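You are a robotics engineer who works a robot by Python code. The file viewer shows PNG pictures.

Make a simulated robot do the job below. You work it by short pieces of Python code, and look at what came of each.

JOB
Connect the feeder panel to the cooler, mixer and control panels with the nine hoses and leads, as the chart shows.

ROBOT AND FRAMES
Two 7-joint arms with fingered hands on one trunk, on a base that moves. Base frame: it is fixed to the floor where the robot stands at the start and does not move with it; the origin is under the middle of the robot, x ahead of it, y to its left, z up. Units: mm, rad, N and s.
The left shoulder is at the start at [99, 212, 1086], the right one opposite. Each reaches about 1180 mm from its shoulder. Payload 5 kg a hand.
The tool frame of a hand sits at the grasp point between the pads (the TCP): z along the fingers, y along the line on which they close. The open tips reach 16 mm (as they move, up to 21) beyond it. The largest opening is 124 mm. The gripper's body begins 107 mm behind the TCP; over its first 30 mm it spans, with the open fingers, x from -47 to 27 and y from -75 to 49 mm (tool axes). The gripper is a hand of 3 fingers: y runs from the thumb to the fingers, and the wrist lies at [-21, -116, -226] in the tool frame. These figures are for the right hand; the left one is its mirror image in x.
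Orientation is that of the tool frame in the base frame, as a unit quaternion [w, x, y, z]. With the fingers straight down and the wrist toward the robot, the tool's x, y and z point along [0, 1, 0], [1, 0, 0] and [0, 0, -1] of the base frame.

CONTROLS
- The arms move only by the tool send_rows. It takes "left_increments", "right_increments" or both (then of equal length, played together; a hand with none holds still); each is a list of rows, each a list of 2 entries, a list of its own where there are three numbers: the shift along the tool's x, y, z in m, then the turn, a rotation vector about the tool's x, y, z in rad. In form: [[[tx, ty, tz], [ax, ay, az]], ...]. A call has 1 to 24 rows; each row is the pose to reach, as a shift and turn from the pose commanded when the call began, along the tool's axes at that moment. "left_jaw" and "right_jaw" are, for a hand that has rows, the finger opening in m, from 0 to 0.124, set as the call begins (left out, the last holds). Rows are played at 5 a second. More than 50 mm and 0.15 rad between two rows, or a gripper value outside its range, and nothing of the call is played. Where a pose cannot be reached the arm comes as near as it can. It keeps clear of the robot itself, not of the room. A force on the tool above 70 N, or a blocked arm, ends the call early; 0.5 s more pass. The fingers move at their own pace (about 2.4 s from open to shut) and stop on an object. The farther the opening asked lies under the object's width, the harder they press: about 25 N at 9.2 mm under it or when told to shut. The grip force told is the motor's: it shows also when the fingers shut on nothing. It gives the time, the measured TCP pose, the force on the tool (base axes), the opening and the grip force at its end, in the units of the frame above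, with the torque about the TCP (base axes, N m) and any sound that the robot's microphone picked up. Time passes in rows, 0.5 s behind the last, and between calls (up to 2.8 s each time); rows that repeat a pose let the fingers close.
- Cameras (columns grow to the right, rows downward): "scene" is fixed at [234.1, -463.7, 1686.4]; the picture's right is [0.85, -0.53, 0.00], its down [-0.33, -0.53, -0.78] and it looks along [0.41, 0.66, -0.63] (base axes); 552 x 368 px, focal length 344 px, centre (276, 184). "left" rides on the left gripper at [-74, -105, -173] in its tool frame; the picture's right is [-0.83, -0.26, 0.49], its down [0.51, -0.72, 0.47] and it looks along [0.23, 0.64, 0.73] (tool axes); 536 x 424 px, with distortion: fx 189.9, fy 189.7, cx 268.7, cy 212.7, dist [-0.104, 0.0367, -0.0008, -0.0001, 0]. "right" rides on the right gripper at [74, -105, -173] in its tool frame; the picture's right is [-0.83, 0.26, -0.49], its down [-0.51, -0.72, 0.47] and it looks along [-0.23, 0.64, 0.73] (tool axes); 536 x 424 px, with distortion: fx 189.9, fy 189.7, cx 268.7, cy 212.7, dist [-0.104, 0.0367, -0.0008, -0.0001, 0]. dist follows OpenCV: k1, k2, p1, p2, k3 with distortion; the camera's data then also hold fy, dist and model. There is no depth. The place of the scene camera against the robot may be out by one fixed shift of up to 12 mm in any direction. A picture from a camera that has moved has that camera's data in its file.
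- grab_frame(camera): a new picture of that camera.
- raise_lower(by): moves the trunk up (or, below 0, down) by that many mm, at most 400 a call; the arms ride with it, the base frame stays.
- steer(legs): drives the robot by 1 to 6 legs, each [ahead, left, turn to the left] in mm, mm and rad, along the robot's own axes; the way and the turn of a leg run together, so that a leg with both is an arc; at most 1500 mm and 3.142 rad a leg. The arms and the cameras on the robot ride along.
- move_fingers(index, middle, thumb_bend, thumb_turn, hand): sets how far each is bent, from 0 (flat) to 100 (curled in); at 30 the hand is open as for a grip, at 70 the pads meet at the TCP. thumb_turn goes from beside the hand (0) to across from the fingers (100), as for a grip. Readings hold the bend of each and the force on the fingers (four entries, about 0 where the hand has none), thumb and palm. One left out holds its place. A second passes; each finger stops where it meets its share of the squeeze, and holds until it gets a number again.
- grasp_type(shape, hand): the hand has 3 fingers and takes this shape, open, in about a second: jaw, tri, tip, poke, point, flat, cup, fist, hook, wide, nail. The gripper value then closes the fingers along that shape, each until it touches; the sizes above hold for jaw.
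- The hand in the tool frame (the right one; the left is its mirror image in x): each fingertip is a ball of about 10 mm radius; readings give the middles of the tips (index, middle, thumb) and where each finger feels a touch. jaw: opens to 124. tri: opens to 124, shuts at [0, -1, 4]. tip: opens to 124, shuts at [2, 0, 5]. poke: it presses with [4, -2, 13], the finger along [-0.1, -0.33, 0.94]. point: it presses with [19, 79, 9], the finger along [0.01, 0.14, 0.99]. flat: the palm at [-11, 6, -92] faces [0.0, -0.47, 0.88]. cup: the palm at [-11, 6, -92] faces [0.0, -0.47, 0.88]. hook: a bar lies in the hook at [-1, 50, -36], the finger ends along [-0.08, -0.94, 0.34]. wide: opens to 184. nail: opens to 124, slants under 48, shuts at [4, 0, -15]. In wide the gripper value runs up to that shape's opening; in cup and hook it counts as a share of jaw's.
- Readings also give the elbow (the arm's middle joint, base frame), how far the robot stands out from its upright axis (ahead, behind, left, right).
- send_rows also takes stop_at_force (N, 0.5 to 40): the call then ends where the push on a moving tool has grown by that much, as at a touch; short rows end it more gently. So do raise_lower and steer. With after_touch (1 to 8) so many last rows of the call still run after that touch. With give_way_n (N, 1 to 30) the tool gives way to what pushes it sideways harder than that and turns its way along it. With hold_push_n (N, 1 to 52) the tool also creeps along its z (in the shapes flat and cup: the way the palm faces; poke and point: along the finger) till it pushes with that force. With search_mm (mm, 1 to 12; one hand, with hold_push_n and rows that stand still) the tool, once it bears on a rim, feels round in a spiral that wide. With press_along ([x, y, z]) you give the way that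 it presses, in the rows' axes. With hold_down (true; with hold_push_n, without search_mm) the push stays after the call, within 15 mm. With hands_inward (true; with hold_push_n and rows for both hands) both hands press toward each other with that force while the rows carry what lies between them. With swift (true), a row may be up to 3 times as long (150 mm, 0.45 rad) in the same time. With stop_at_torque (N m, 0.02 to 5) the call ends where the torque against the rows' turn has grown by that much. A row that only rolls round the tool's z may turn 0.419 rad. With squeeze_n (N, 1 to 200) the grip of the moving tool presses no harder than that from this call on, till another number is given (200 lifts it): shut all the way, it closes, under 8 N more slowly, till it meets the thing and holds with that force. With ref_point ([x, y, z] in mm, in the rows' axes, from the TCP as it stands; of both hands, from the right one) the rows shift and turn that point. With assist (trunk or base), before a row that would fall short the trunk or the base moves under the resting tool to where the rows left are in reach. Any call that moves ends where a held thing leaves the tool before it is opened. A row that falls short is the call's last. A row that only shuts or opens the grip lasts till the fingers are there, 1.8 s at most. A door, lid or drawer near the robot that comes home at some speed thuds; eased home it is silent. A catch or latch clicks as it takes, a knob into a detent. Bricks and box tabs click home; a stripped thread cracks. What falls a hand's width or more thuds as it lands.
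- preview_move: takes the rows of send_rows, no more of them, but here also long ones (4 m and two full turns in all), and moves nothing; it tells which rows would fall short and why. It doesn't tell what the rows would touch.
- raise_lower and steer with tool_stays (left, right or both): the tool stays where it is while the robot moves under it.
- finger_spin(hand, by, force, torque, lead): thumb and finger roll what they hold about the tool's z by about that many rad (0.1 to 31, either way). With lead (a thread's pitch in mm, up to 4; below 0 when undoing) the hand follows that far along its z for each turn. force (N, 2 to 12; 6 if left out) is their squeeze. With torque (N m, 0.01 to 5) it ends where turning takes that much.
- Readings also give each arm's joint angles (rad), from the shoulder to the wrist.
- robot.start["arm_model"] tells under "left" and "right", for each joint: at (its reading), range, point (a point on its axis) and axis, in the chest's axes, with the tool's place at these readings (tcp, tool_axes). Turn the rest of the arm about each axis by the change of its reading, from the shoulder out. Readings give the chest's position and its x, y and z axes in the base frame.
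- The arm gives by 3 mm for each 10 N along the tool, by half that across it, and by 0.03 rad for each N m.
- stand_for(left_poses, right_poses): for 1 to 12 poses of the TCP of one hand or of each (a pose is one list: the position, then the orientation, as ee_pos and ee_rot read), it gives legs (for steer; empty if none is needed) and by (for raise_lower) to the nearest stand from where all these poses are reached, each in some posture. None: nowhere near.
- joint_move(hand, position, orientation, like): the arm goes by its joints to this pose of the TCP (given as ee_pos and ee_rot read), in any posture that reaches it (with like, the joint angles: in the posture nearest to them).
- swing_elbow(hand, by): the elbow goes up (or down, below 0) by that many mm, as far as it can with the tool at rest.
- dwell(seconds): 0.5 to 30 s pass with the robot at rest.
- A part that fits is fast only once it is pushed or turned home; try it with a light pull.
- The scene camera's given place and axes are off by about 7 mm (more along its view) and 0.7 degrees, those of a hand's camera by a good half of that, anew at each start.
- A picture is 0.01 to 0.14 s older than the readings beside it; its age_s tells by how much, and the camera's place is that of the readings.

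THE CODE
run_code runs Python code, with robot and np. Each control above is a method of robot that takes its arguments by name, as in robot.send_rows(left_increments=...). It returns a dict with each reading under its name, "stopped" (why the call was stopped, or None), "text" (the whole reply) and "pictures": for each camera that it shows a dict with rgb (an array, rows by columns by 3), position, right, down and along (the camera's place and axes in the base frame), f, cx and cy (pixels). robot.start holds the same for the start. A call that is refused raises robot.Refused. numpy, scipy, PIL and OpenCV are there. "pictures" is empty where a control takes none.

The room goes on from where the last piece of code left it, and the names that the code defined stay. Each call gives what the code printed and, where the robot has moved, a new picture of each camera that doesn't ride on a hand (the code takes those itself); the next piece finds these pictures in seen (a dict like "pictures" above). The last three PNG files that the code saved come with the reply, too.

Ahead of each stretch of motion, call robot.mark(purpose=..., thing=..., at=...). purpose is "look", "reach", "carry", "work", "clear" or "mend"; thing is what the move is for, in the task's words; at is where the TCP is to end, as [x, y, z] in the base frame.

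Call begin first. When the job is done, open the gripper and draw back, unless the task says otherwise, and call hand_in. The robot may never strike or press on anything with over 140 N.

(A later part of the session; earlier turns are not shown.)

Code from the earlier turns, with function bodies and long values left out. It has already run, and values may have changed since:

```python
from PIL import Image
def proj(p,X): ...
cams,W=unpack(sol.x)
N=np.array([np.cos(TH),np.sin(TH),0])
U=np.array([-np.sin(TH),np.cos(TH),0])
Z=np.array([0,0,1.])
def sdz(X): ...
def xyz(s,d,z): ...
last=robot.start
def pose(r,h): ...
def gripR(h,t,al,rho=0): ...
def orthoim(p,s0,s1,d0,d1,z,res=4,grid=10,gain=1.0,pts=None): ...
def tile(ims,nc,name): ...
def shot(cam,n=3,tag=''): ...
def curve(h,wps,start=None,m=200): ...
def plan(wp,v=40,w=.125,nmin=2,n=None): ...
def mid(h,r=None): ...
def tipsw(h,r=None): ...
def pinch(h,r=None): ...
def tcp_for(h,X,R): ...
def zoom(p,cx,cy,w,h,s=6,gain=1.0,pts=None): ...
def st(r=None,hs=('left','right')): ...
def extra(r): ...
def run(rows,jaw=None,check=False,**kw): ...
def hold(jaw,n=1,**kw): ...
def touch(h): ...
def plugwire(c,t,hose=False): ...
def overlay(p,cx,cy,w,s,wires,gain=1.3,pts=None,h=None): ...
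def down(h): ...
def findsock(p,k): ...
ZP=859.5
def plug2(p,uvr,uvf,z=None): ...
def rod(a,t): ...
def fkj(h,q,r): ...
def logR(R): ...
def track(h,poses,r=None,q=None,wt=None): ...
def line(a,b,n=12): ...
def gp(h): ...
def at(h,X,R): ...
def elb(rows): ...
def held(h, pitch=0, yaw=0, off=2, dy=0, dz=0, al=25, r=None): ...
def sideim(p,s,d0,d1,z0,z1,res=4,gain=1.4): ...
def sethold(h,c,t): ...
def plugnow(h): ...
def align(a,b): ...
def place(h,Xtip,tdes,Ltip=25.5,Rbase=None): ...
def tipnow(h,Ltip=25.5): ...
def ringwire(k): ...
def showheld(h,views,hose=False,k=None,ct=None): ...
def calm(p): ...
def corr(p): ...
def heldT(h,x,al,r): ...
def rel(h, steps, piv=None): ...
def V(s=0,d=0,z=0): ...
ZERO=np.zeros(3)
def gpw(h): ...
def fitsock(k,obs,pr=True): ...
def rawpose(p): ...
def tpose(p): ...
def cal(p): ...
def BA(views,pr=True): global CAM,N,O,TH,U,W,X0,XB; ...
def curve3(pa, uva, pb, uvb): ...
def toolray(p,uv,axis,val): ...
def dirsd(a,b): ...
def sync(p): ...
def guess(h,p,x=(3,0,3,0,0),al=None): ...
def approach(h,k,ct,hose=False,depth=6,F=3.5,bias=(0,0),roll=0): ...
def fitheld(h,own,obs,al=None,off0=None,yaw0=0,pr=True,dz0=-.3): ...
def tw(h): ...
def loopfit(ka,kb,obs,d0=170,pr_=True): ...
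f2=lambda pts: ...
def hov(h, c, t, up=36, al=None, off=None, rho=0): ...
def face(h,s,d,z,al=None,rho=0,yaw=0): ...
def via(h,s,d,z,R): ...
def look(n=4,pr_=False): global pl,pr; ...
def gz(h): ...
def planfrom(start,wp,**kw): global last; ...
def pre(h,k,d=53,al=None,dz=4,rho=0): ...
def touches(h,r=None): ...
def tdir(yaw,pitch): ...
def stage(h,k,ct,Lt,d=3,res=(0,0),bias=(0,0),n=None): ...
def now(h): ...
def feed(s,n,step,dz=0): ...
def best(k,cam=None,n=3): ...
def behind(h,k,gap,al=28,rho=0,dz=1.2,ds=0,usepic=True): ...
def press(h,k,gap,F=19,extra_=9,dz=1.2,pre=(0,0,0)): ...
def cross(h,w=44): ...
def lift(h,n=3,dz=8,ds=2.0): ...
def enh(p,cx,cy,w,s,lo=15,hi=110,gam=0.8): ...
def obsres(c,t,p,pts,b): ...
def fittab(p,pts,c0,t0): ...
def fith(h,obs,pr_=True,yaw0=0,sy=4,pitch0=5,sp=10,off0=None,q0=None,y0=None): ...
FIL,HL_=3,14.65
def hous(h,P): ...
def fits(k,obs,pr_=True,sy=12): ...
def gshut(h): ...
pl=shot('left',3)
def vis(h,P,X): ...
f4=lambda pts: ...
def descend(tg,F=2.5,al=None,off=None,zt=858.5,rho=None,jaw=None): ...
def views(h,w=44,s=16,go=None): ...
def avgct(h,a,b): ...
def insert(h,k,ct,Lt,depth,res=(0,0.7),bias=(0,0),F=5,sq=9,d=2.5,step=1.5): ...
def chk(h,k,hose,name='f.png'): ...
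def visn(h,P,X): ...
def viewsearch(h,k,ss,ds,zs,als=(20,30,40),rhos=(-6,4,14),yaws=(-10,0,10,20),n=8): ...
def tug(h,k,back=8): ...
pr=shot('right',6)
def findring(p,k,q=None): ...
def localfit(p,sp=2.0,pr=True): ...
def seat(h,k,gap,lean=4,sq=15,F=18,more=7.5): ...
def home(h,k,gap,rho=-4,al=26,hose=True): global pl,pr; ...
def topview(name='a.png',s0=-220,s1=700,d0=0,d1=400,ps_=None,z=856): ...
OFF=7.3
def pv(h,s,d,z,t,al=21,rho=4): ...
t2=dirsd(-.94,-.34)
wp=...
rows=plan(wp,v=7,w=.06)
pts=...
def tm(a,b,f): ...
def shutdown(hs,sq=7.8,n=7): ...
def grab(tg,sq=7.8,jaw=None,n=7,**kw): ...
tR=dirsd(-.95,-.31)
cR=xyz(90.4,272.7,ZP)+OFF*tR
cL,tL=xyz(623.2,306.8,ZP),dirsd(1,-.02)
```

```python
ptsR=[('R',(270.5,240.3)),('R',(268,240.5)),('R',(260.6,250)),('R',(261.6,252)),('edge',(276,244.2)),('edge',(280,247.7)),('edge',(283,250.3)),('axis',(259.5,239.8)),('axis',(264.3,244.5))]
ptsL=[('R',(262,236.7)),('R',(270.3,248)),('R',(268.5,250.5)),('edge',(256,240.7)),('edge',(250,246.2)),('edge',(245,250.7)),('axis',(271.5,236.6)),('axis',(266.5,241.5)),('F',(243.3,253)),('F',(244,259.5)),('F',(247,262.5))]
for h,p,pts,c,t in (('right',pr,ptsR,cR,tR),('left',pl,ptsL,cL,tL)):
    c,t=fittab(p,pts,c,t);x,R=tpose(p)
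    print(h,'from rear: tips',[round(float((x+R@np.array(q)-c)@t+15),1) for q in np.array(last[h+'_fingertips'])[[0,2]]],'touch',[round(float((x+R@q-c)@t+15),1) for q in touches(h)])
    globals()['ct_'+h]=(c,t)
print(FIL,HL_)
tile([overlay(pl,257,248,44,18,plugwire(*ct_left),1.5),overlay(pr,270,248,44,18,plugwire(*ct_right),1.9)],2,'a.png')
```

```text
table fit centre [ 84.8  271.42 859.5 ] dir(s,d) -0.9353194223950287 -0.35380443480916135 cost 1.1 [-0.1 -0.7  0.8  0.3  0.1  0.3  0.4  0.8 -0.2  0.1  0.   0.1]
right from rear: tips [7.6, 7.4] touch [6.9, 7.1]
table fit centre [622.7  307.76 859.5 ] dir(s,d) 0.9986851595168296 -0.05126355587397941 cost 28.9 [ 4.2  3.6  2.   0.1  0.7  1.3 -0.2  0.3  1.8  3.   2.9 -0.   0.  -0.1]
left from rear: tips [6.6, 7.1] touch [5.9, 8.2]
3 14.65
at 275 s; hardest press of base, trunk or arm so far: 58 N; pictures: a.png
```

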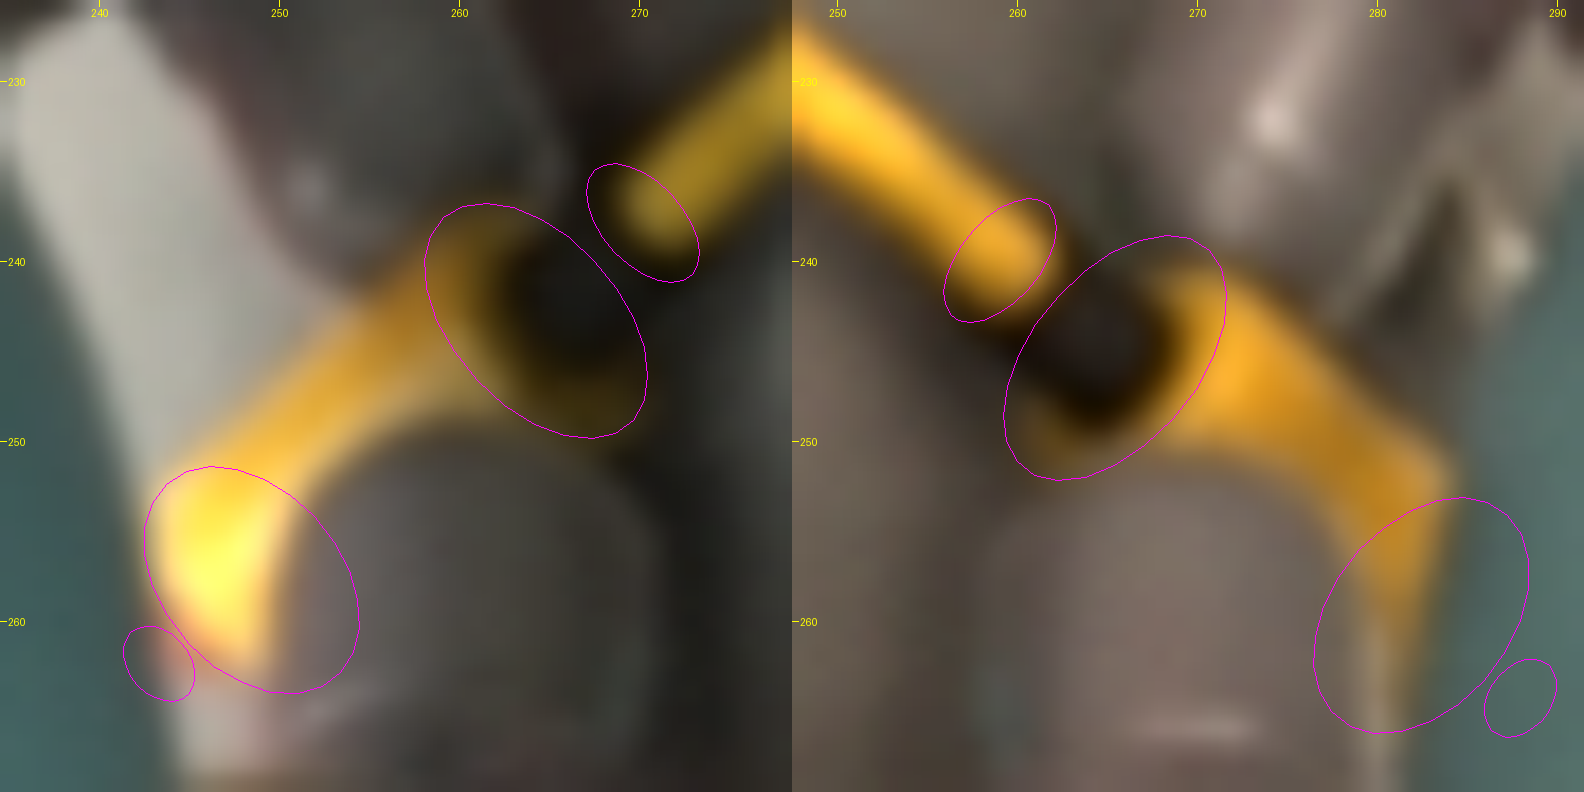

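```python
def gR(h,a,b,al=21,rho=0): return gripR(h,dirsd(a,b),al,rho)
lf={h:lift(h) for h in ('left','right')}
S=lambda k:sdz(W[k])
wp={'left':[via('left',575,298,925,gR('left',.96,-.27,21,3)),via('left',470,262,990,gR('left',.72,-.69,21,1)),via('left',315,170,1020,gR('left',.3,-.95,20,-2)),via('left',222,90,1012,gR('left',.04,-1,20,-3)),face('left',S('A5')[0],50,S('A5')[2]+4,20,-3)],
    'right':[via('right',86,264,920,gR('right',-.87,-.5,21,3)),via('right',45,235,972,gR('right',-.62,-.78,21,1)),via('right',-10,165,978,gR('right',-.2,-.98,20,-1)),via('right',-25,90,950,gR('right',-.02,-1,20,-3)),face('right',S('STOP')[0],50,S('STOP')[2]+4,20,-3)]}
rows=planfrom({h:lf[h][-1] for h in lf},wp,v=30,w=.09);rows={h:lf[h]+rows[h] for h in rows};elb(rows)
for a,b in zip(rows['left'],rows['right']):
    A=sdz(a[0]+a[1]@gz('left'));B=sdz(b[0]+b[1]@gz('right'));print(A.round(),B.round(),round(np.linalg.norm(A-B)))
print(hous('right',rows['right'][-1]),hous('left',rows['left'][-1]))
print(vis('left',rows['left'][-1],W['STOP']-25*N));print(vis('right',rows['right'][-1],W['A5']-25*N))
```

```text
left 25 rows; elbow min z [ 759.  581. 1064.] end [ 562.  444. 1097.] margin 0.32
right 25 rows; elbow min z [-292.  506. 1247.] end [-282.  498. 1249.] margin 0.23
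[615. 307. 865.] [ 92. 274. 866.] 524
[613. 307. 873.] [ 94. 274. 874.] 520
[611. 307. 885.] [ 96. 274. 886.] 516
[607. 306. 889.] [ 94. 273. 890.] 513
[598. 304. 899.] [ 92. 270. 898.] 507
[583. 300. 912.] [ 87. 266. 909.] 497
[568. 295. 925.] [ 82. 262. 920.] 487
[551. 290. 938.] [ 76. 257. 931.] 476
[533. 284. 950.] [ 69. 252. 941.] 466
[515. 278. 962.] [ 62. 247. 951.] 454
[494. 270. 973.] [ 54. 240. 959.] 442
[472. 260. 982.] [ 46. 233. 965.] 428
[449. 248. 991.] [ 38. 224. 969.] 412
[425. 235. 998.] [ 30. 215. 973.] 396
[ 400.  221. 1004.] [ 22. 206. 975.] 380
[ 376.  206. 1008.] [ 14. 195. 976.] 363
[ 351.  191. 1012.] [  6. 184. 976.] 347
[ 327.  175. 1015.] [ -2. 170. 975.] 332
[ 304.  158. 1017.] [ -9. 154. 972.] 316
[ 281.  141. 1017.] [-16. 134. 967.] 301
[ 259.  122. 1015.] [-20. 112. 958.] 285
[ 239.  100. 1013.] [-23.  91. 949.] 269
[ 221.   77. 1010.] [-25.  70. 938.] 256
[ 213.   59. 1008.] [-25.  56. 931.] 250
[ 209.   50. 1006.] [-25.  50. 927.] 248
[ -82.62   43.36 1099.59] [ 266.85   43.55 1179.46]
uv [251. 165.] clear 25 px, dist 423, az 66, el 30, cam [ 308.  173. 1135.]
uv [355. 130.] clear 30 px, dist 362, az 67, el 9, cam [-118.  167. 1058.]
at 275 s; hardest press of base, trunk or arm so far: 58 N; pictures: none, as the robot has not moved
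```

```python
rows=planfrom({h:lf[h][-1] for h in lf},wp,n=21);rows={h:lf[h]+rows[h] for h in rows}
robot.mark(purpose='carry',thing='yellow lead',at=list(rows['right'][-1][0].round(1)))
r=run(rows,jaw={'left':0,'right':0},squeeze_n=9.5,check=True);st();touch('left');touch('right')
look(6);ps=shot('scene',4)
tile([zoom(pl,257,248,44,44,16,1.5),zoom(pr,270,248,44,44,16,1.9),zoom(pr,*proj(cal(pr),gpw('left')+10*N)[0],44,44,16,1.9),zoom(pl,*proj(cal(pl),gpw('right')+10*N)[0],44,44,16,1.5)],2,'a.png')
tile([Image.fromarray(np.clip(p['rgb']*g,0,255).astype(np.uint8)).resize((938,742),Image.LANCZOS) for p,g in ((pl,1.3),(pr,1.6))],2,'b.png')
```

```text
t 280.3 stopped: None
left pinch [ 211.    51.2 1003.1] F(s,d,z) [ 0.3 -0.4 -0.1] gap 9.0 grip 4.3 tips [-5.5, 12.8, -13.3] [-4.1, -18.3, -17.2] ff [3.4, 0.1, 0.0, 0.0, 3.4, 0.0] elbow [ 562.  445. 1094.] q [1.688, 0.333, -0.942, 1.223, 1.33, -1.276, -1.0]
right pinch [-25.5  50.4 924.3] F(s,d,z) [0.2 0.4 0.3] gap 8.6 grip 4.3 tips [6.0, 14.0, -14.6] [3.8, -16.7, -17.0] ff [4.4, 0.0, 0.0, 0.0, 4.8, 0.0] elbow [-285.  504. 1231.] q [2.056, 0.731, -1.813, 1.197, 2.182, -0.862, -1.478]
['left_touch: [[-5.7, 4.6, -12.5], -, [-3.9, -8.4, -13.8]]']
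['right_touch: [[6.6, 6.0, -13.4], -, [2.8, -8.4, -13.2]]']
left 8 sockets; pinch pic [ 211.2   50.3 1003.1] read [ 211.    51.2 1003.1]
right 3 sockets; pinch pic [-24.3  50.5 924.3] read [-25.5  50.4 924.3]
at 280 s; hardest press of base, trunk or arm so far: 58 N; pictures: scene, a.png, b.png
```

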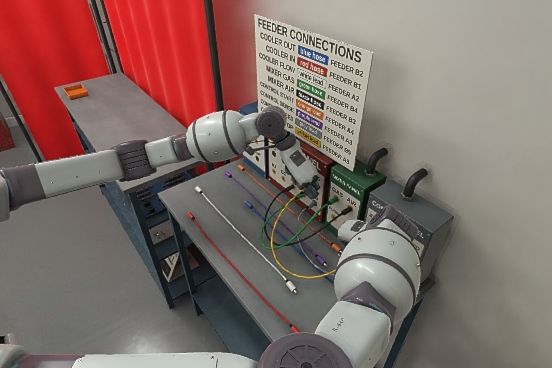

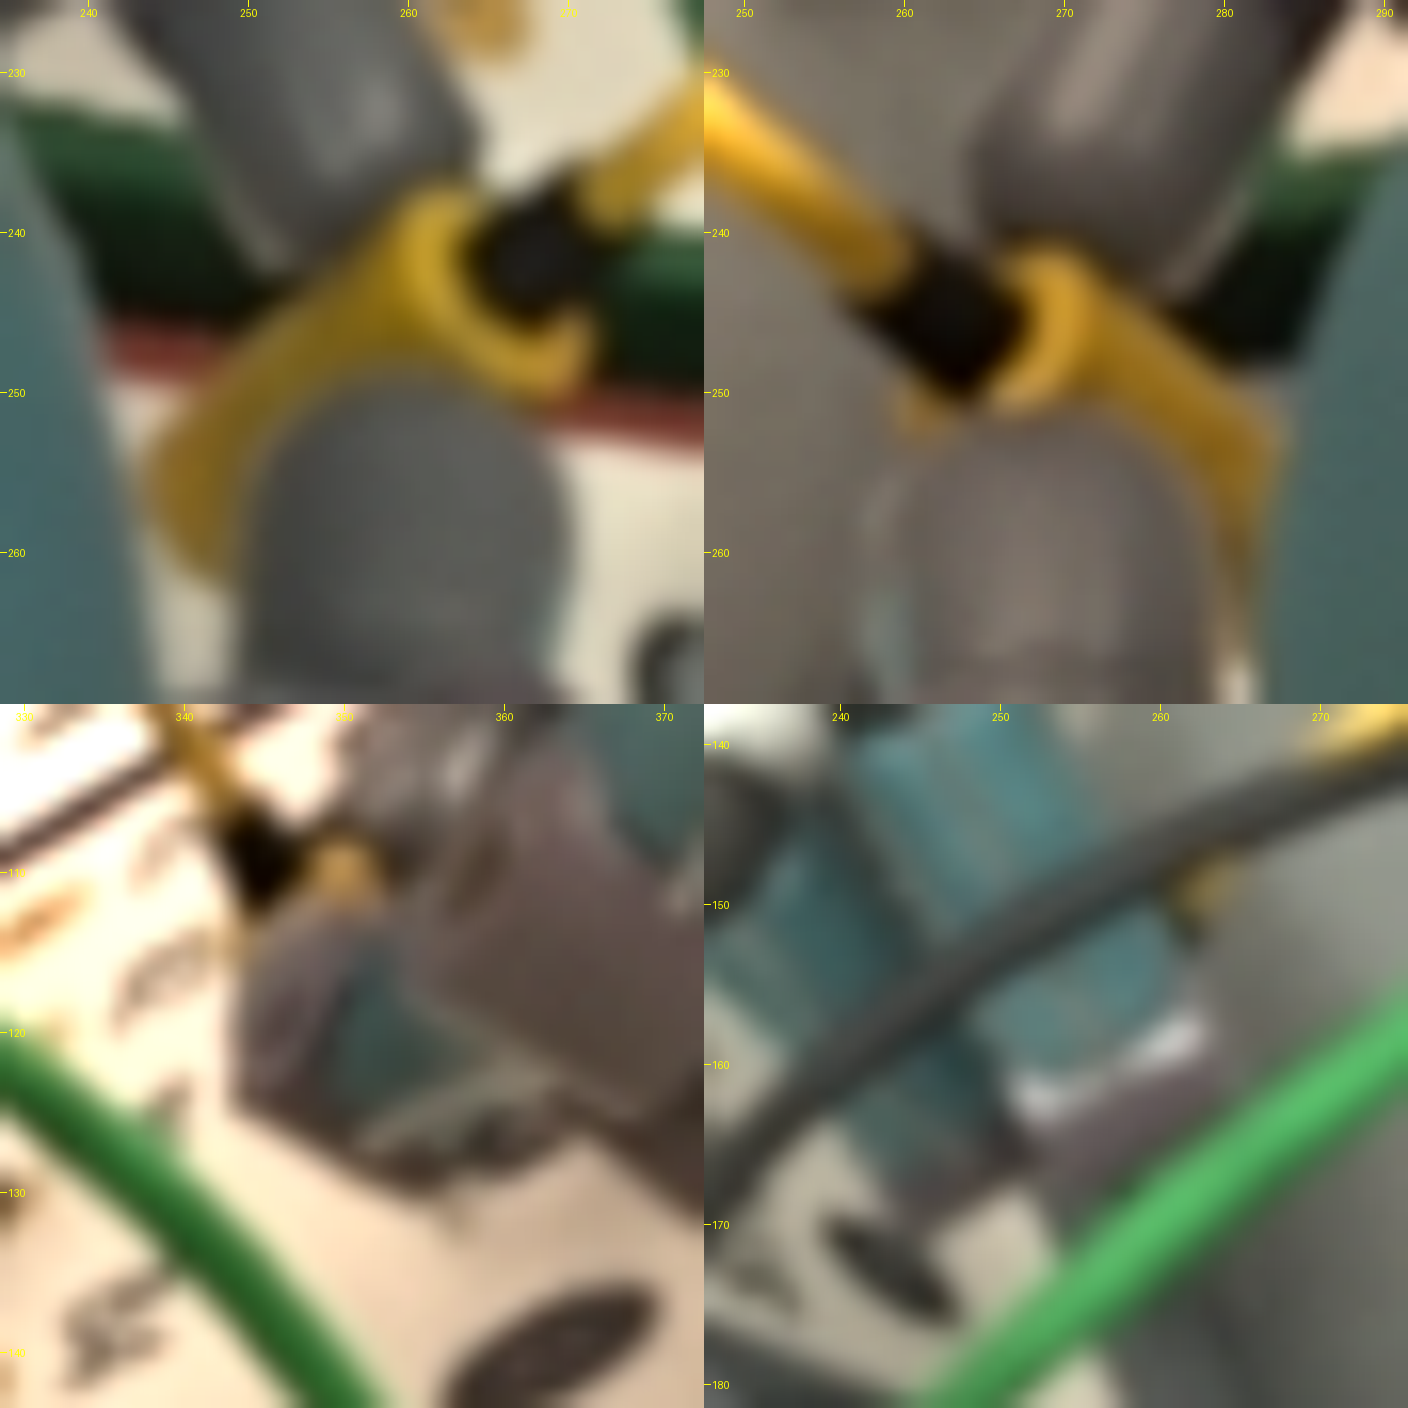

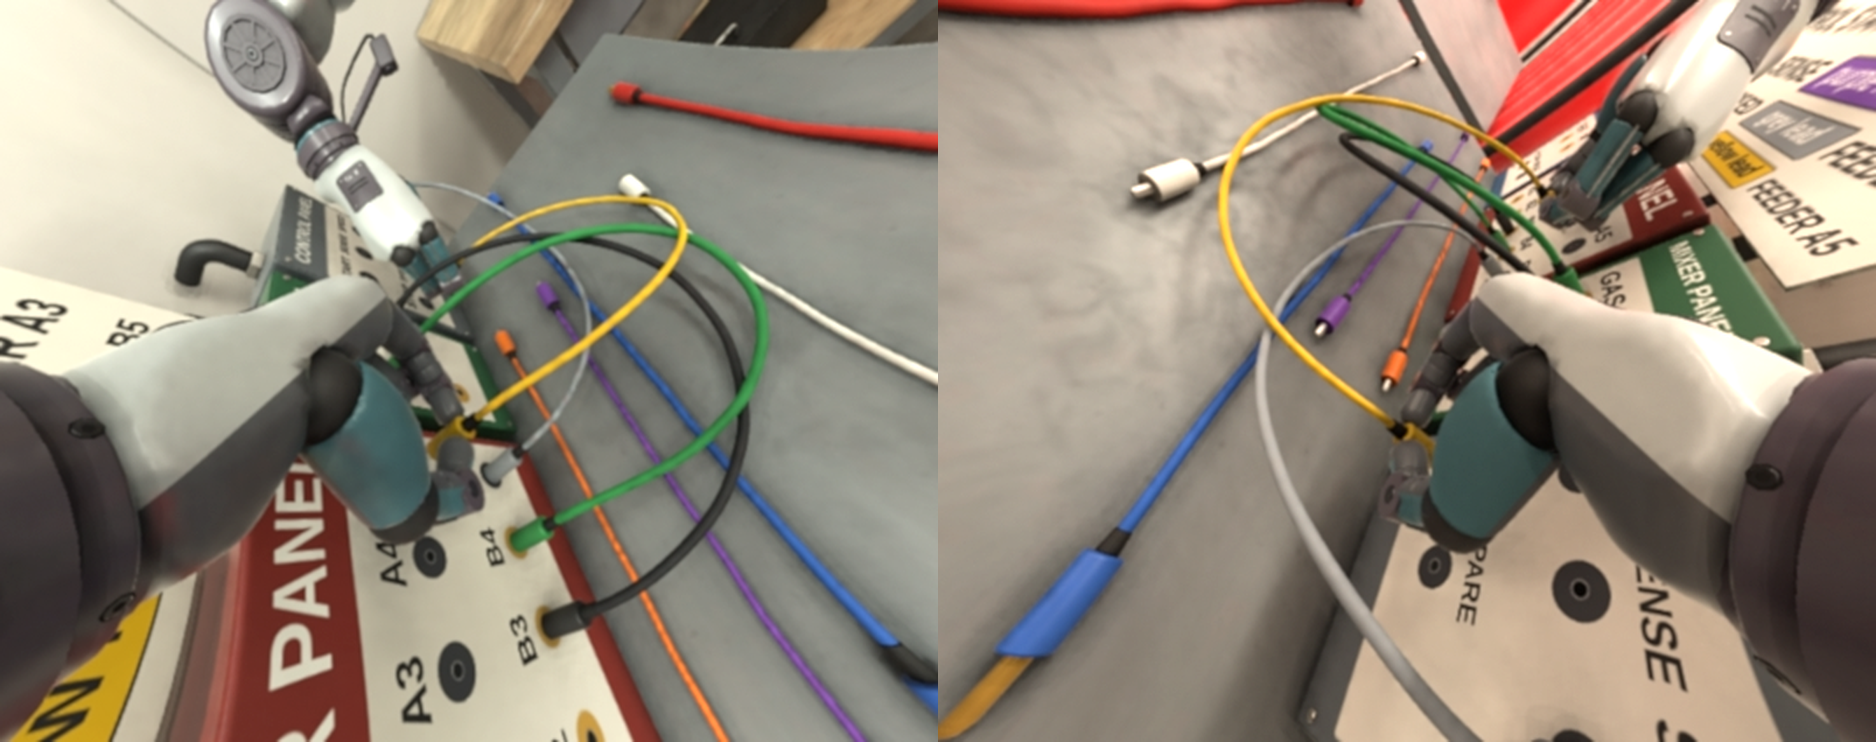

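```python
AL=20;FIL=1.0;HL_=15
ptsL=[('R',(262.5,236.9)),('R',(271.5,247)),('R',(270.4,250)),('edge',(256,241)),('edge',(250,246.3)),('edge',(246,250.4)),('axis',(271.8,236.9)),('axis',(266.8,241.5)),('F',(243.4,255)),('F',(244.6,259.5)),('F',(247.5,262.3))]
ptsR=[('R',(269.3,240.4)),('R',(266.6,241)),('R',(259.3,250.5)),('R',(260.5,252.8)),('edge',(274,243.2)),('edge',(279,247.6)),('edge',(283,251)),('axis',(257.7,241.4)),('axis',(263,245.5))]
ctL=fith('left',[(pl,ptsL)],pitch0=2,off0=8);ctR=fith('right',[(pr,ptsR)],pitch0=2,off0=8.5)
tile([overlay(pl,257,248,44,18,plugwire(*ctL),1.5),overlay(pr,270,248,44,18,plugwire(*ctR),1.9)],2,'a.png')
localfit(pr);localfit(pl)
```

```text
left pitch,yaw,off,dy,dz [ 3.64 -0.33  6.76 -0.5  -1.56] bias [0.05 0.09] cost 6.1 
  tip(27) [ 211.14   16.41 1001.54] +- [1.05 0.83 1.3 ] dir(s,z) deg [0.14 3.43] tool c,t [ 0.68 -2.43 -9.92] [ 0.96 -0.01  0.28]
right pitch,yaw,off,dy,dz [ 6.58  0.43  9.69 -0.3  -1.62] bias [-0.01  0.07] cost 3.0 
  tip(27) [-24.41  13.56 924.48] +- [2.09 0.85 3.21] dir(s,z) deg [0.52 6.42] tool c,t [-3.6  -1.44 -9.66] [-0.97  0.01  0.23]
right dv [ 1.67 -0.55  1.23 -0.17  0.49  0.2 ] cost 0.6 {'SENSE': (1.0, [0.0, -0.0]), 'A5': (1, [0.0, 0.0]), 'SPARE': (np.float64(0.9), [0.0, 0.0])}
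left dv [-0.08  0.79 -0.45 -0.16 -0.99 -0.54] cost 0.7 {'A3': (1.0, [0.1, 0.0]), 'SENSE': (1.0, [0.0, 0.0]), 'A4': (np.float64(1.0), [0.0, -0.0]), 'B3': (np.float64(0.8), [-0.0, -0.0]), 'B4': (np.float64(0.8), [-0.1, -0.1]), 'B5': (np.float64(0.4), [-0.1, 0.2]), 'START': (np.float64(0.4), [-0.2, -0.2]), 'STOP': (np.float64(0.9), [0.0, -0.0])}
at 280 s; hardest press of base, trunk or arm so far: 58 N; pictures: a.png
```

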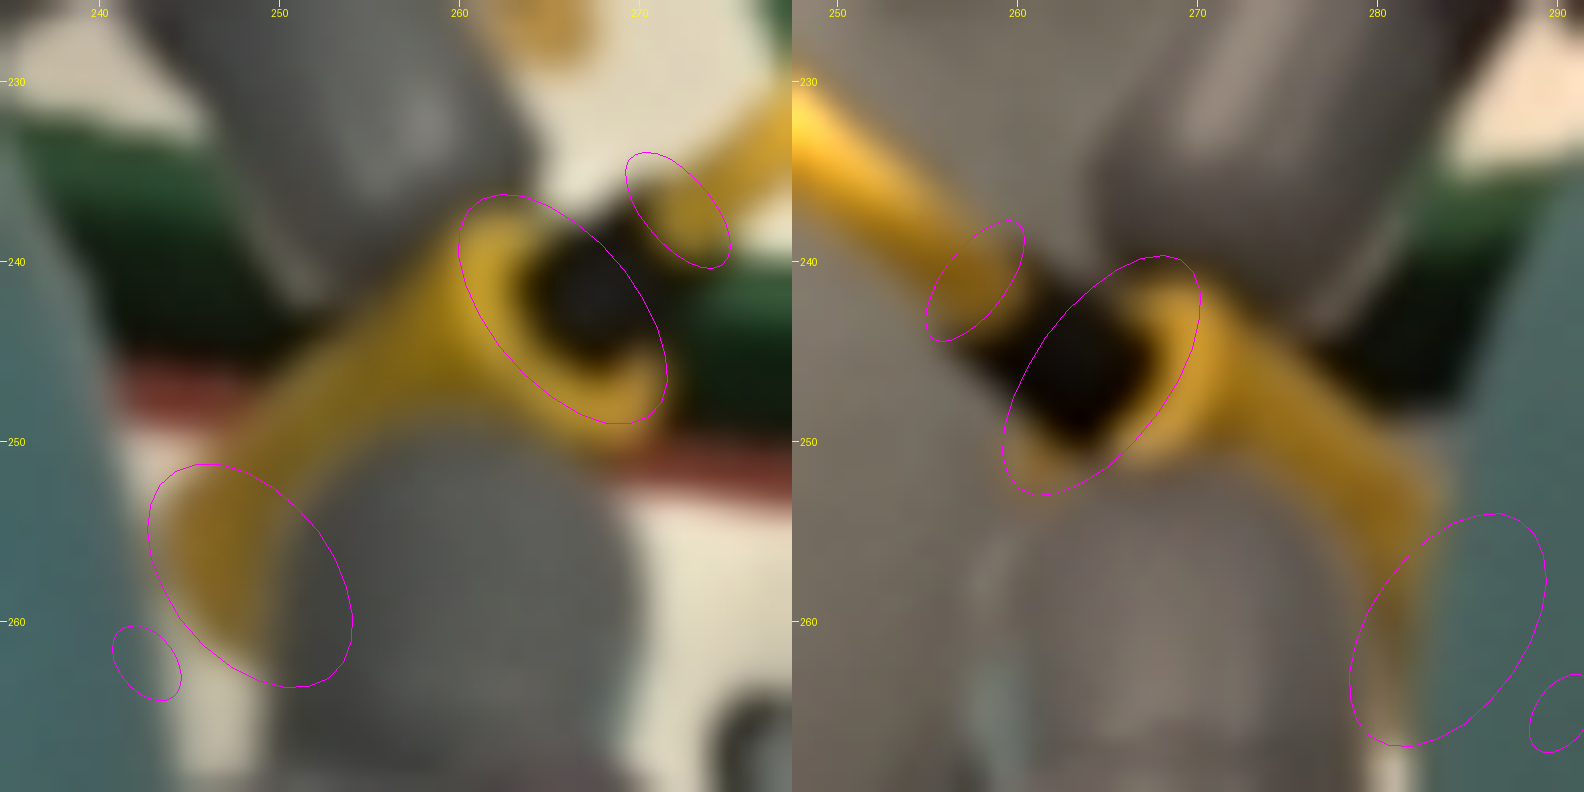

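```python
s_,pv_=stage('right','STOP',ctR,25.5,2.5,(0,2.5),(0.2,0));rows={'right':rel('right',feed(s_,7,1.5),pv_)};print(hous('right',rows['right'][-1]));elb(rows)
r=insert('right','STOP',ctR,25.5,8.5,res=(0,2.5),bias=(0.2,0),sq=9)
chk('right','STOP',False)
```

```text
right shift [ -1.6 -12.5  -1.9] turn 4.0
[ -83.43    8.51 1097.51]
right 10 rows; elbow min z [-253.  477. 1225.] end [-253.  477. 1225.] margin 0.63
right shift [ -1.6 -12.5  -1.9] turn 4.0
housing at end [ -83.    8. 1098.]
>> stopped in row 11 (right hand): the force on the tool changed by as much as was asked; the commanded pose now lies on the row's line, as far along as the tool got
t 283.2 stopped: stopped in row 11 (right hand): the force on the tool changed by as much as was asked; the commanded pose now lies on the row's line, as far along as the tool got
right pinch [-27.6  31.  923.9] F(s,d,z) [ 0.3  0.5 -0.2] gap 8.2 grip 8.8 tips [6.7, 12.8, -15.1] [3.7, -15.8, -16.0] ff [7.3, 0.1, 0.1, 0.0, 7.2, 0.0] elbow [-257.  479. 1225.] q [2.053, 0.658, -1.808, 1.054, 2.234, -0.958, -1.506]
['right_touch: [[1.1, 5.2, -8.3], -, [1.3, -8.9, -9.5]]']
[0.01, 0.05, 0.0]
left 5 sockets; pinch pic [ 211.1   50.2 1003.1] read [ 210.8   51.1 1003.1]
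right 5 sockets; pinch pic [-26.   30.2 923.6] read [-27.6  31.  923.9]
tip if unslipped [-26.2  -5.3 921.8] [0. 3.]
at 283 s; hardest press of base, trunk or arm so far: 58 N; pictures: scene, f.png
```

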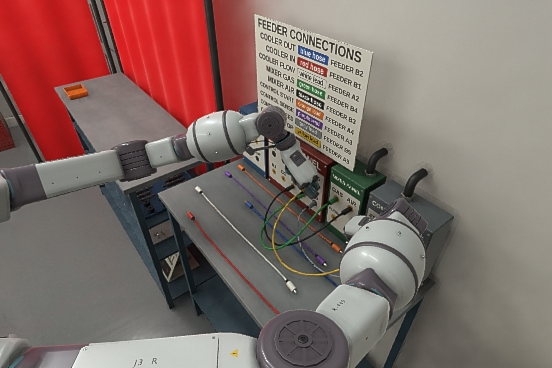

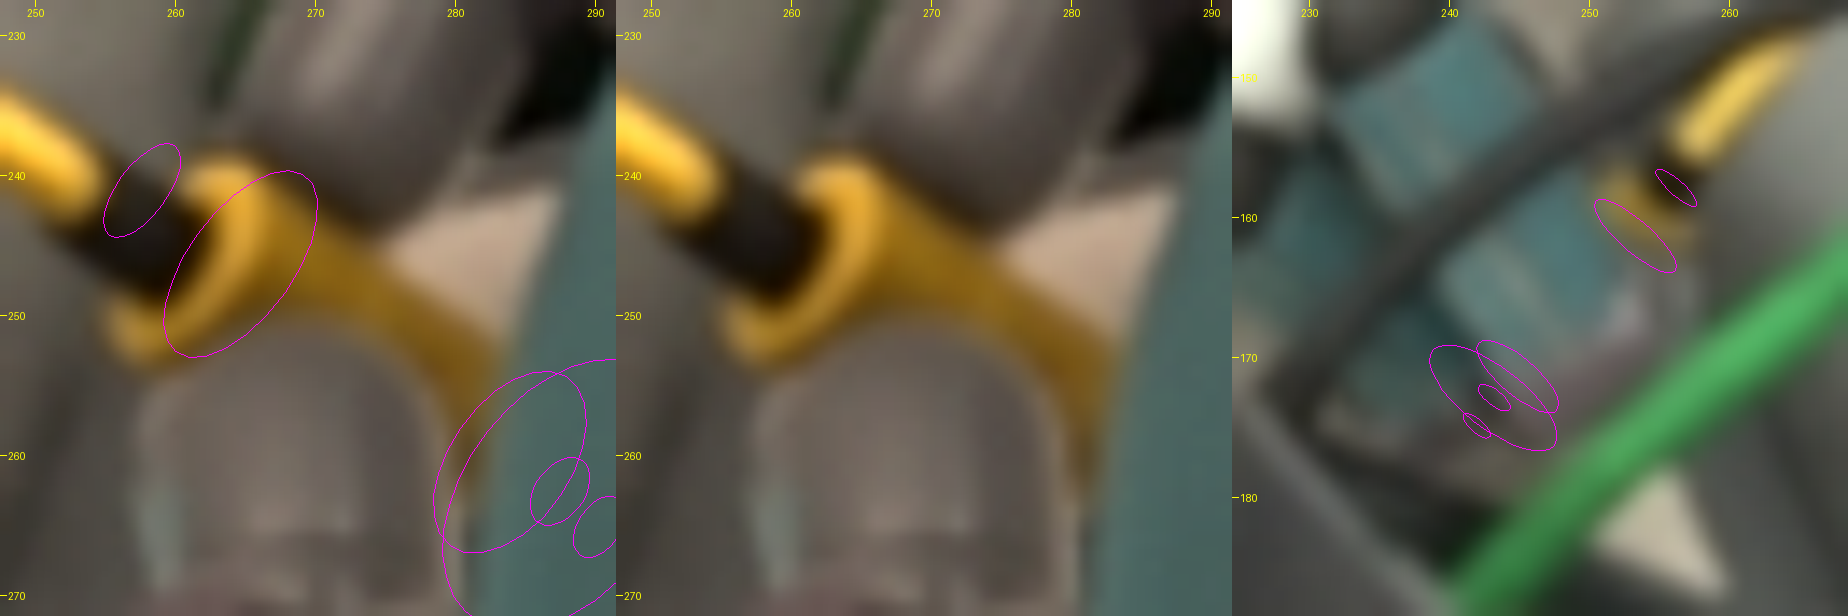

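```python
tile([zoom(pr,267,248,44,44,20,2.0),zoom(pl,252,163,36,36,24,1.7)],2,'a.png')
ptsR=[('R',(263.5,238.4)),('R',(261,239.7)),('R',(255.3,250)),('R',(257,253.3)),('edge',(268,241.3)),('edge',(275,246)),('edge',(282,250.7)),('axis',(252.3,240.3)),('axis',(258,244.5))]
ptsRl=[('axis',(257.4,154.6)),('axis',(255.6,157.2))]
c1=fith('right',[(pr,ptsR)],pitch0=8,off0=4)
c2=fith('right',[(pr,ptsR),(pl,ptsRl)],pitch0=8,off0=4)
print(sdz(c2[0]+25.5*c2[1]),S('STOP'))
```

```text
right pitch,yaw,off,dy,dz [ 8.07  3.64  5.38  0.26 -0.41] bias [ 0.11 -0.09] cost 4.1 
  tip(27) [-24.9   -2.49 920.01] +- [1.44 0.75 2.58] dir(s,z) deg [3.35 4.26] tool c,t [ 1.18 -1.59 -8.48] [-0.98  0.06  0.21]
right pitch,yaw,off,dy,dz [ 3.11  6.64  5.01  0.04 -0.03] bias [ 0.09 -0.07 -0.25 -0.17] cost 5.2 
  tip(27) [-23.91  -1.65 917.99] +- [1.09 0.71 1.82] dir(s,z) deg [ 6.03 -0.86] tool c,t [ 1.85 -1.89 -9.06] [-0.95  0.12  0.29]
[-24.07  -0.16 918.01] [-26.22   0.   922.4 ]
at 283 s; hardest press of base, trunk or arm so far: 58 N; pictures: a.png
```

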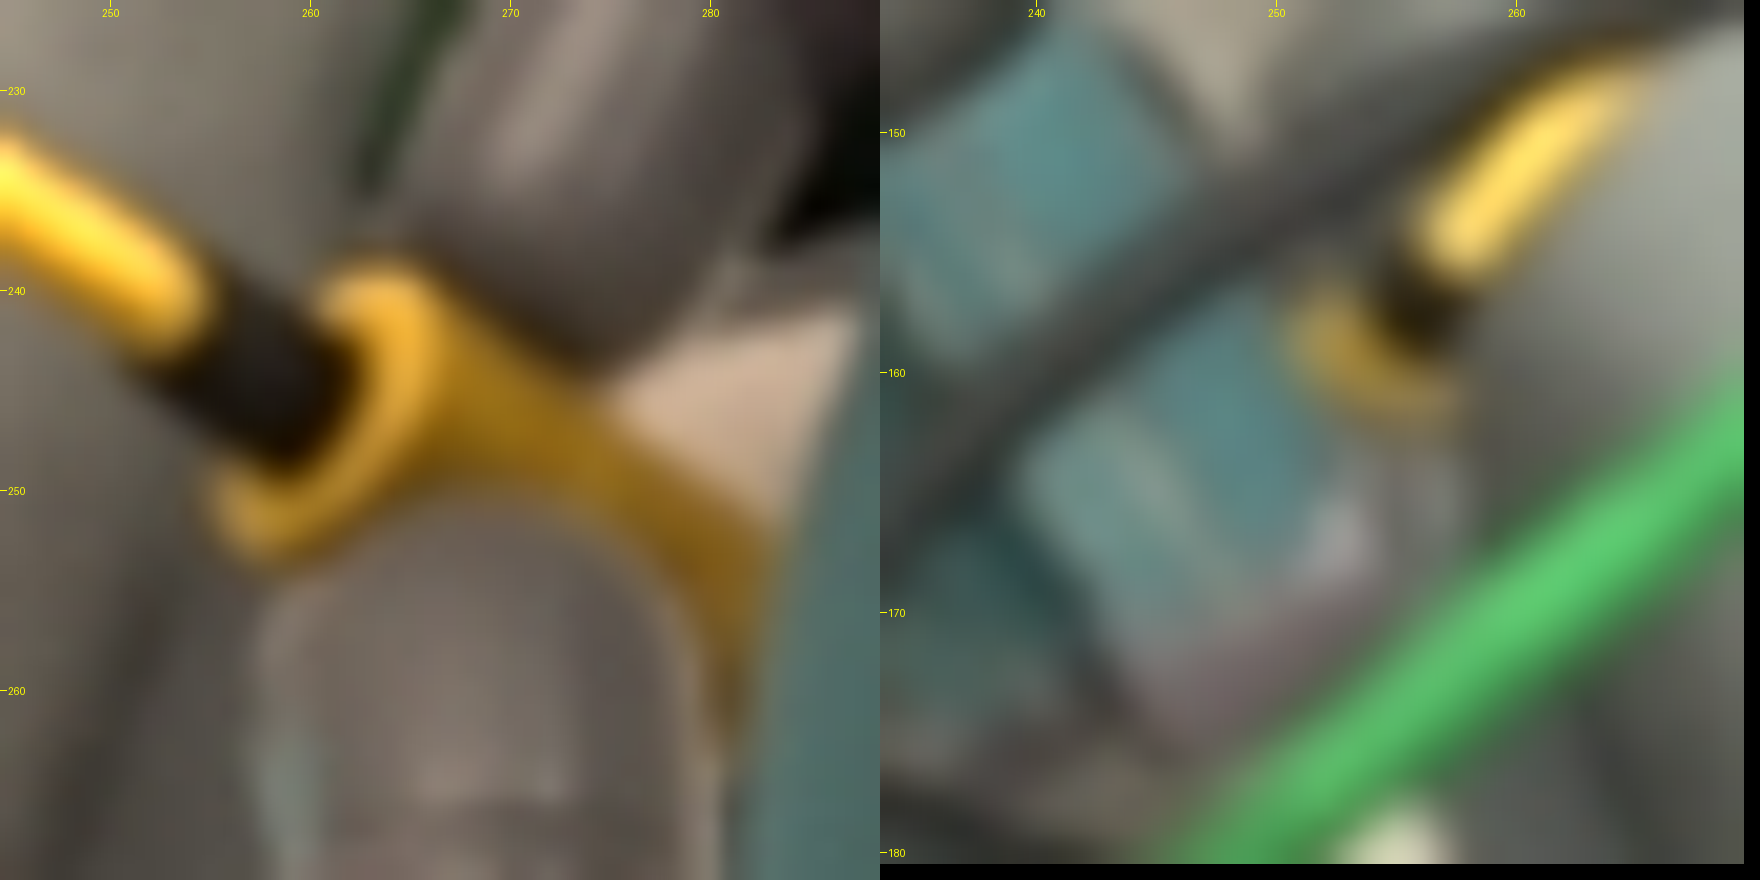

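```python
def yawp(h,pitch=3):
    T=np.array({'left':pl,'right':pr}[h]['read'][h+'_fingertips']);e=T[0]-T[2];a=np.radians(AL-pitch);sg=1 if h=='left' else -1
    return np.degrees(np.arctan(-(e[0]*sg*np.cos(a)+e[2]*np.sin(a))/e[1]))
def fity(h,obs,pitch0=3,off0=8,sy=1.2):
    y=yawp(h,pitch0);print('yaw prior %.1f'%y);return fith(h,obs,yaw0=y,sy=sy,pitch0=pitch0,off0=off0)
ptsR=[('R',(263.5,238.4)),('R',(260.8,239.6)),('R',(255.2,250)),('R',(256.5,253)),('R',(258.5,253.7)),('edge',(268,241.3)),('edge',(275,246)),('edge',(282,250.7)),('axis',(252.3,240.2)),('axis',(258,244.6))]
ptsRl=[('axis',(257.8,154.4)),('axis',(255.6,157.2)),('R',(252,155.8)),('R',(257.8,161.8))]
c1=fity('right',[(pr,ptsR)],off0=4)
c2=fity('right',[(pr,ptsR),(pl,ptsRl)],off0=4)
print(sdz(c2[0]+25.5*c2[1]),S('STOP'))
tile([overlay(pr,267,248,44,20,plugwire(*c2),2.0),overlay(pl,252,163,36,24,plugwire(*c2),1.7)],2,'a.png')
```

```text
yaw prior 5.2
right pitch,yaw,off,dy,dz [ 4.56  5.99  5.21  0.14 -0.29] bias [ 0.11 -0.08] cost 5.1 
  tip(27) [-24.06  -1.99 918.42] +- [0.74 0.77 1.37] dir(s,z) deg [5.47 0.61] tool c,t [ 1.62 -1.75 -8.72] [-0.96  0.1   0.26]
yaw prior 5.2
right pitch,yaw,off,dy,dz [ 4.33  6.03  4.54 -0.26  0.36] bias [ 0.19  0.01  0.06 -0.49] cost 8.8 
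  tip(27) [-24.46  -1.33 918.97] +- [0.7  0.62 1.27] dir(s,z) deg [5.5  0.39] tool c,t [ 2.08 -2.21 -9.52] [-0.96  0.11  0.27]
[-24.6    0.17 918.96] [-26.22   0.   922.4 ]
at 283 s; hardest press of base, trunk or arm so far: 58 N; pictures: a.png
```

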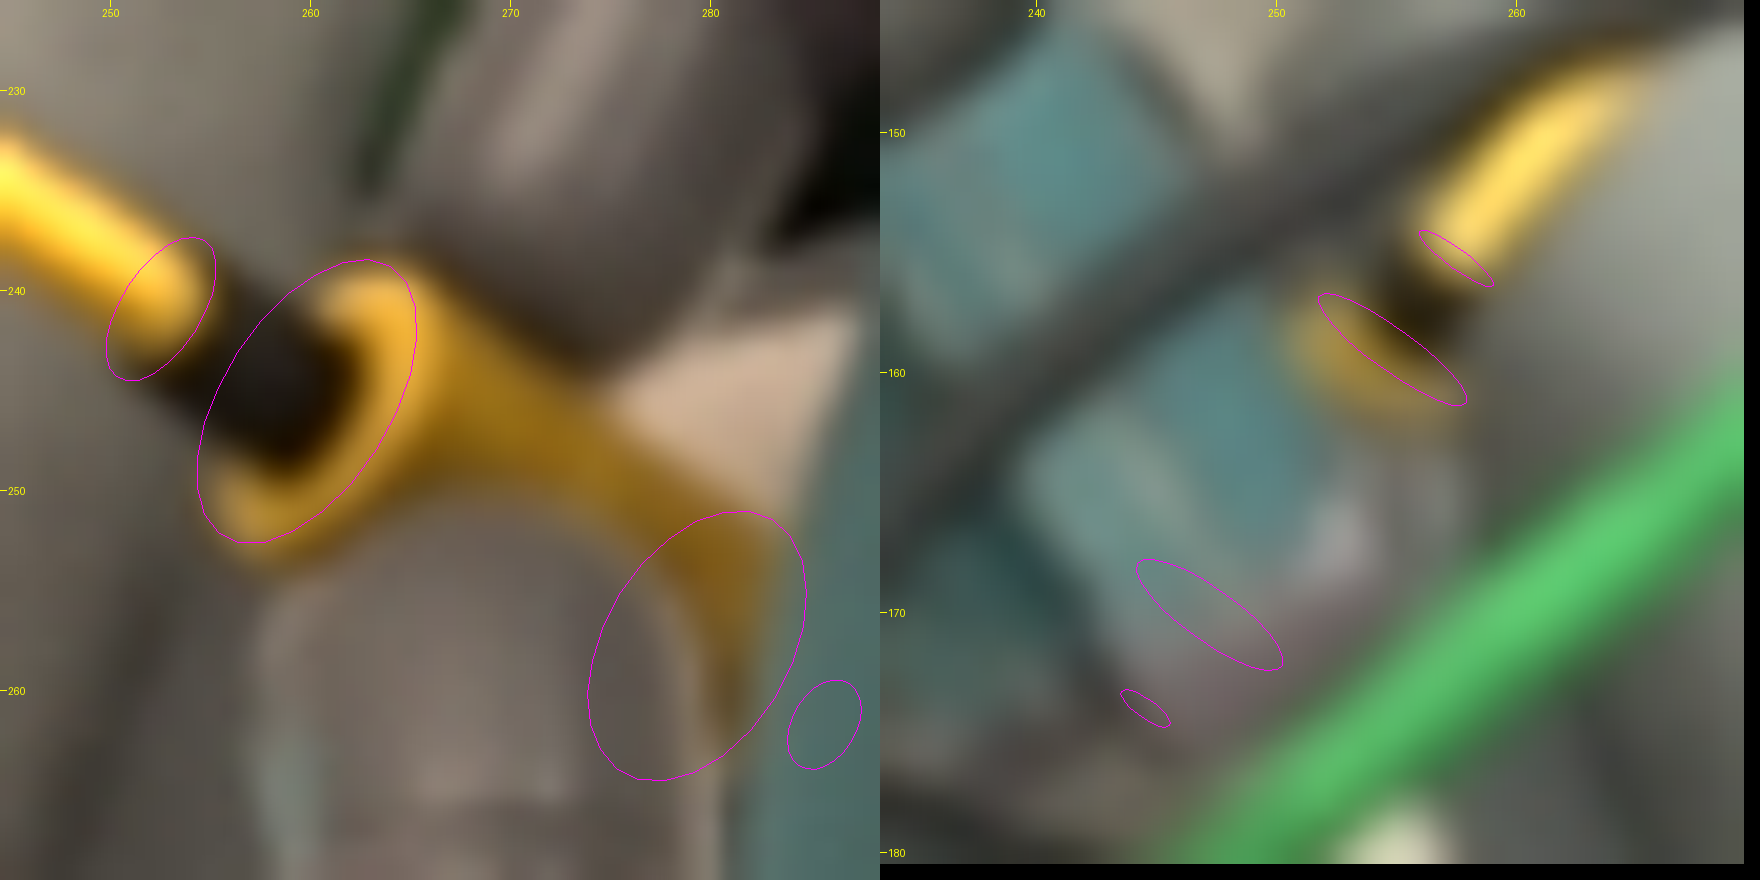

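```python
def reinsert(h,k,ct,Lt,depth,res=(0,0.7),bias=(0,0),F=3.5,sq=8,d=2.5,step=1.3,back=2.3):
    s_,pv=stage(h,k,ct,Lt,d,res,bias,n=3);b=-N*back
    s_=[(b,ZERO)]+[(b+(s_[-1][0]-b)*f,s_[-1][1]*f) for f in (.55,.9,1)]
    n=int(np.ceil((d+depth)/step));rows={h:rel(h,feed(s_,n,(d+depth)/n),pv)};print('housing at end',hous(h,rows[h][-1]).round())
    robot.mark(purpose='mend',thing=f'plug into {k}',at=list(rows[h][-1][0].round(1)))
    r=run(rows,jaw={h:0},squeeze_n=sq,stop_at_force=F);st(hs=[h]);touch(h);print(r[h+'_wrist_torque'])
    look(6);c,t=now(h);print('tip if unslipped',sdz(c+Lt*t).round(1),np.degrees([t@U,t@Z]).round(1));return r
ct=avgct('right',c1,c2)
r=reinsert('right','STOP',ct,25.5,5.5,res=(1.0,0),bias=(0,0))
chk('right','STOP',False)
```

```text
right shift [-1.8  2.7  3.7] turn 4.5
housing at end [ -85.   11. 1101.]
>> stopped in row 11 (right hand): the force on the tool changed by as much as was asked; the commanded pose now lies on the row's line, as far along as the tool got
t 286.1 stopped: stopped in row 11 (right hand): the force on the tool changed by as much as was asked; the commanded pose now lies on the row's line, as far along as the tool got
right pinch [-26.8  28.  929. ] F(s,d,z) [ 0.1  0.9 -0.1] gap 7.9 grip 7.0 tips [5.8, 11.7, -15.0] [2.6, -17.0, -15.4] ff [5.6, 0.3, 0.0, 0.0, 5.4, 0.0] elbow [-256.  482. 1229.] q [2.063, 0.658, -1.815, 1.061, 2.211, -0.932, -1.414]
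['right_touch: [[1.1, 5.1, -8.6], [-26.9, 30.7, -34.2], [-0.6, -9.7, -9.7]]']
[0.0, -0.07, 0.0]
left 5 sockets; pinch pic [ 211.1   50.5 1003.3] read [ 210.7   51.4 1003.3]
right 6 sockets; pinch pic [-26.3  26.2 928.4] read [-26.8  28.  929. ]
tip if unslipped [-25.7  -3.2 922.9] [ 1.2 -0.5]
at 286 s; hardest press of base, trunk or arm so far: 58 N; pictures: scene, f.png
```

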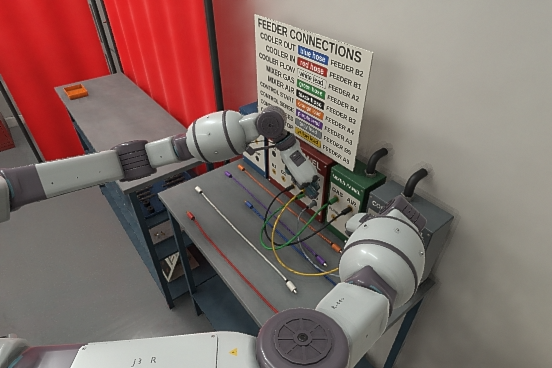

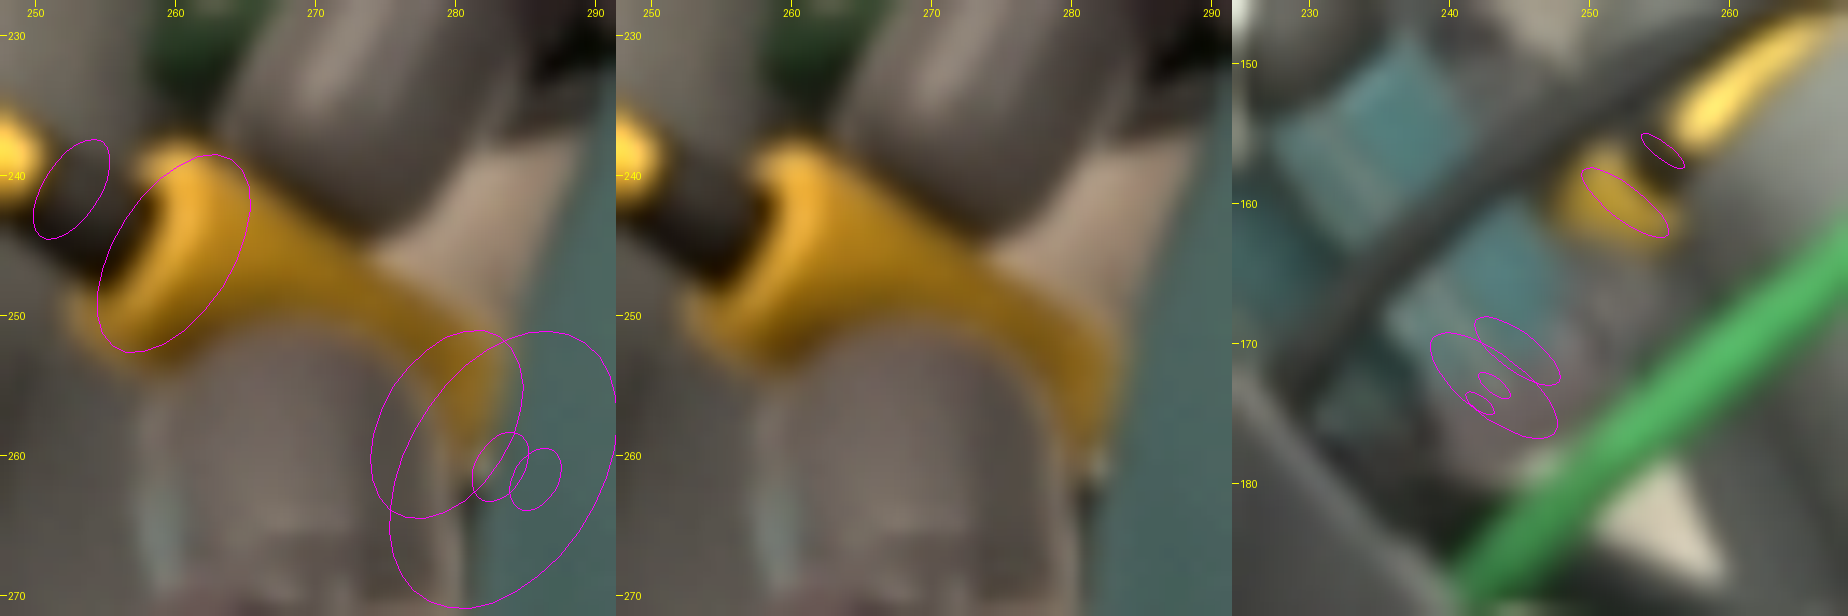

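```python
pr=shot('right',12);localfit(pr);pl=shot('left',10);localfit(pl)
tile([zoom(pr,266,250,44,44,20,2.2),zoom(pr,281,258,20,20,44,3.2)],2,'a.png')
tile([zoom(pl,252,163,36,36,24,1.7),overlay(pr,281,258,20,44,ringwire('STOP'),3.2)],2,'b.png')
print(tw('right'))
```

```text
right dv [ 2.03 -0.98  3.47 -0.88 -0.02 -0.39] cost 2.2 {'A5': (1.0, [0.0, 0.0]), 'B5': (np.float64(0.6), [-0.0, 0.1]), 'GAS': (np.float64(0.6), [-0.1, 0.0]), 'PURGE': (np.float64(0.4), [-0.0, -0.0]), 'SENSE': (np.float64(0.8), [0.1, -0.2]), 'SPARE': (np.float64(0.8), [0.0, 0.0])}
left dv [-0.05  0.76 -0.32 -0.33 -0.76 -0.27] cost 0.6 {'A3': (1.0, [0.1, 0.1]), 'A4': (np.float64(1.0), [-0.0, -0.1]), 'B3': (np.float64(0.8), [-0.0, -0.0]), 'B4': (np.float64(0.8), [-0.1, -0.1]), 'B5': (np.float64(0.5), [0.0, 0.3])}
[[-19.78  22.68 922.97]
 [  5.99   0.29 953.46]
 [-34.52  22.54 925.39]]
at 286 s; hardest press of base, trunk or arm so far: 58 N; pictures: a.png, b.png
```

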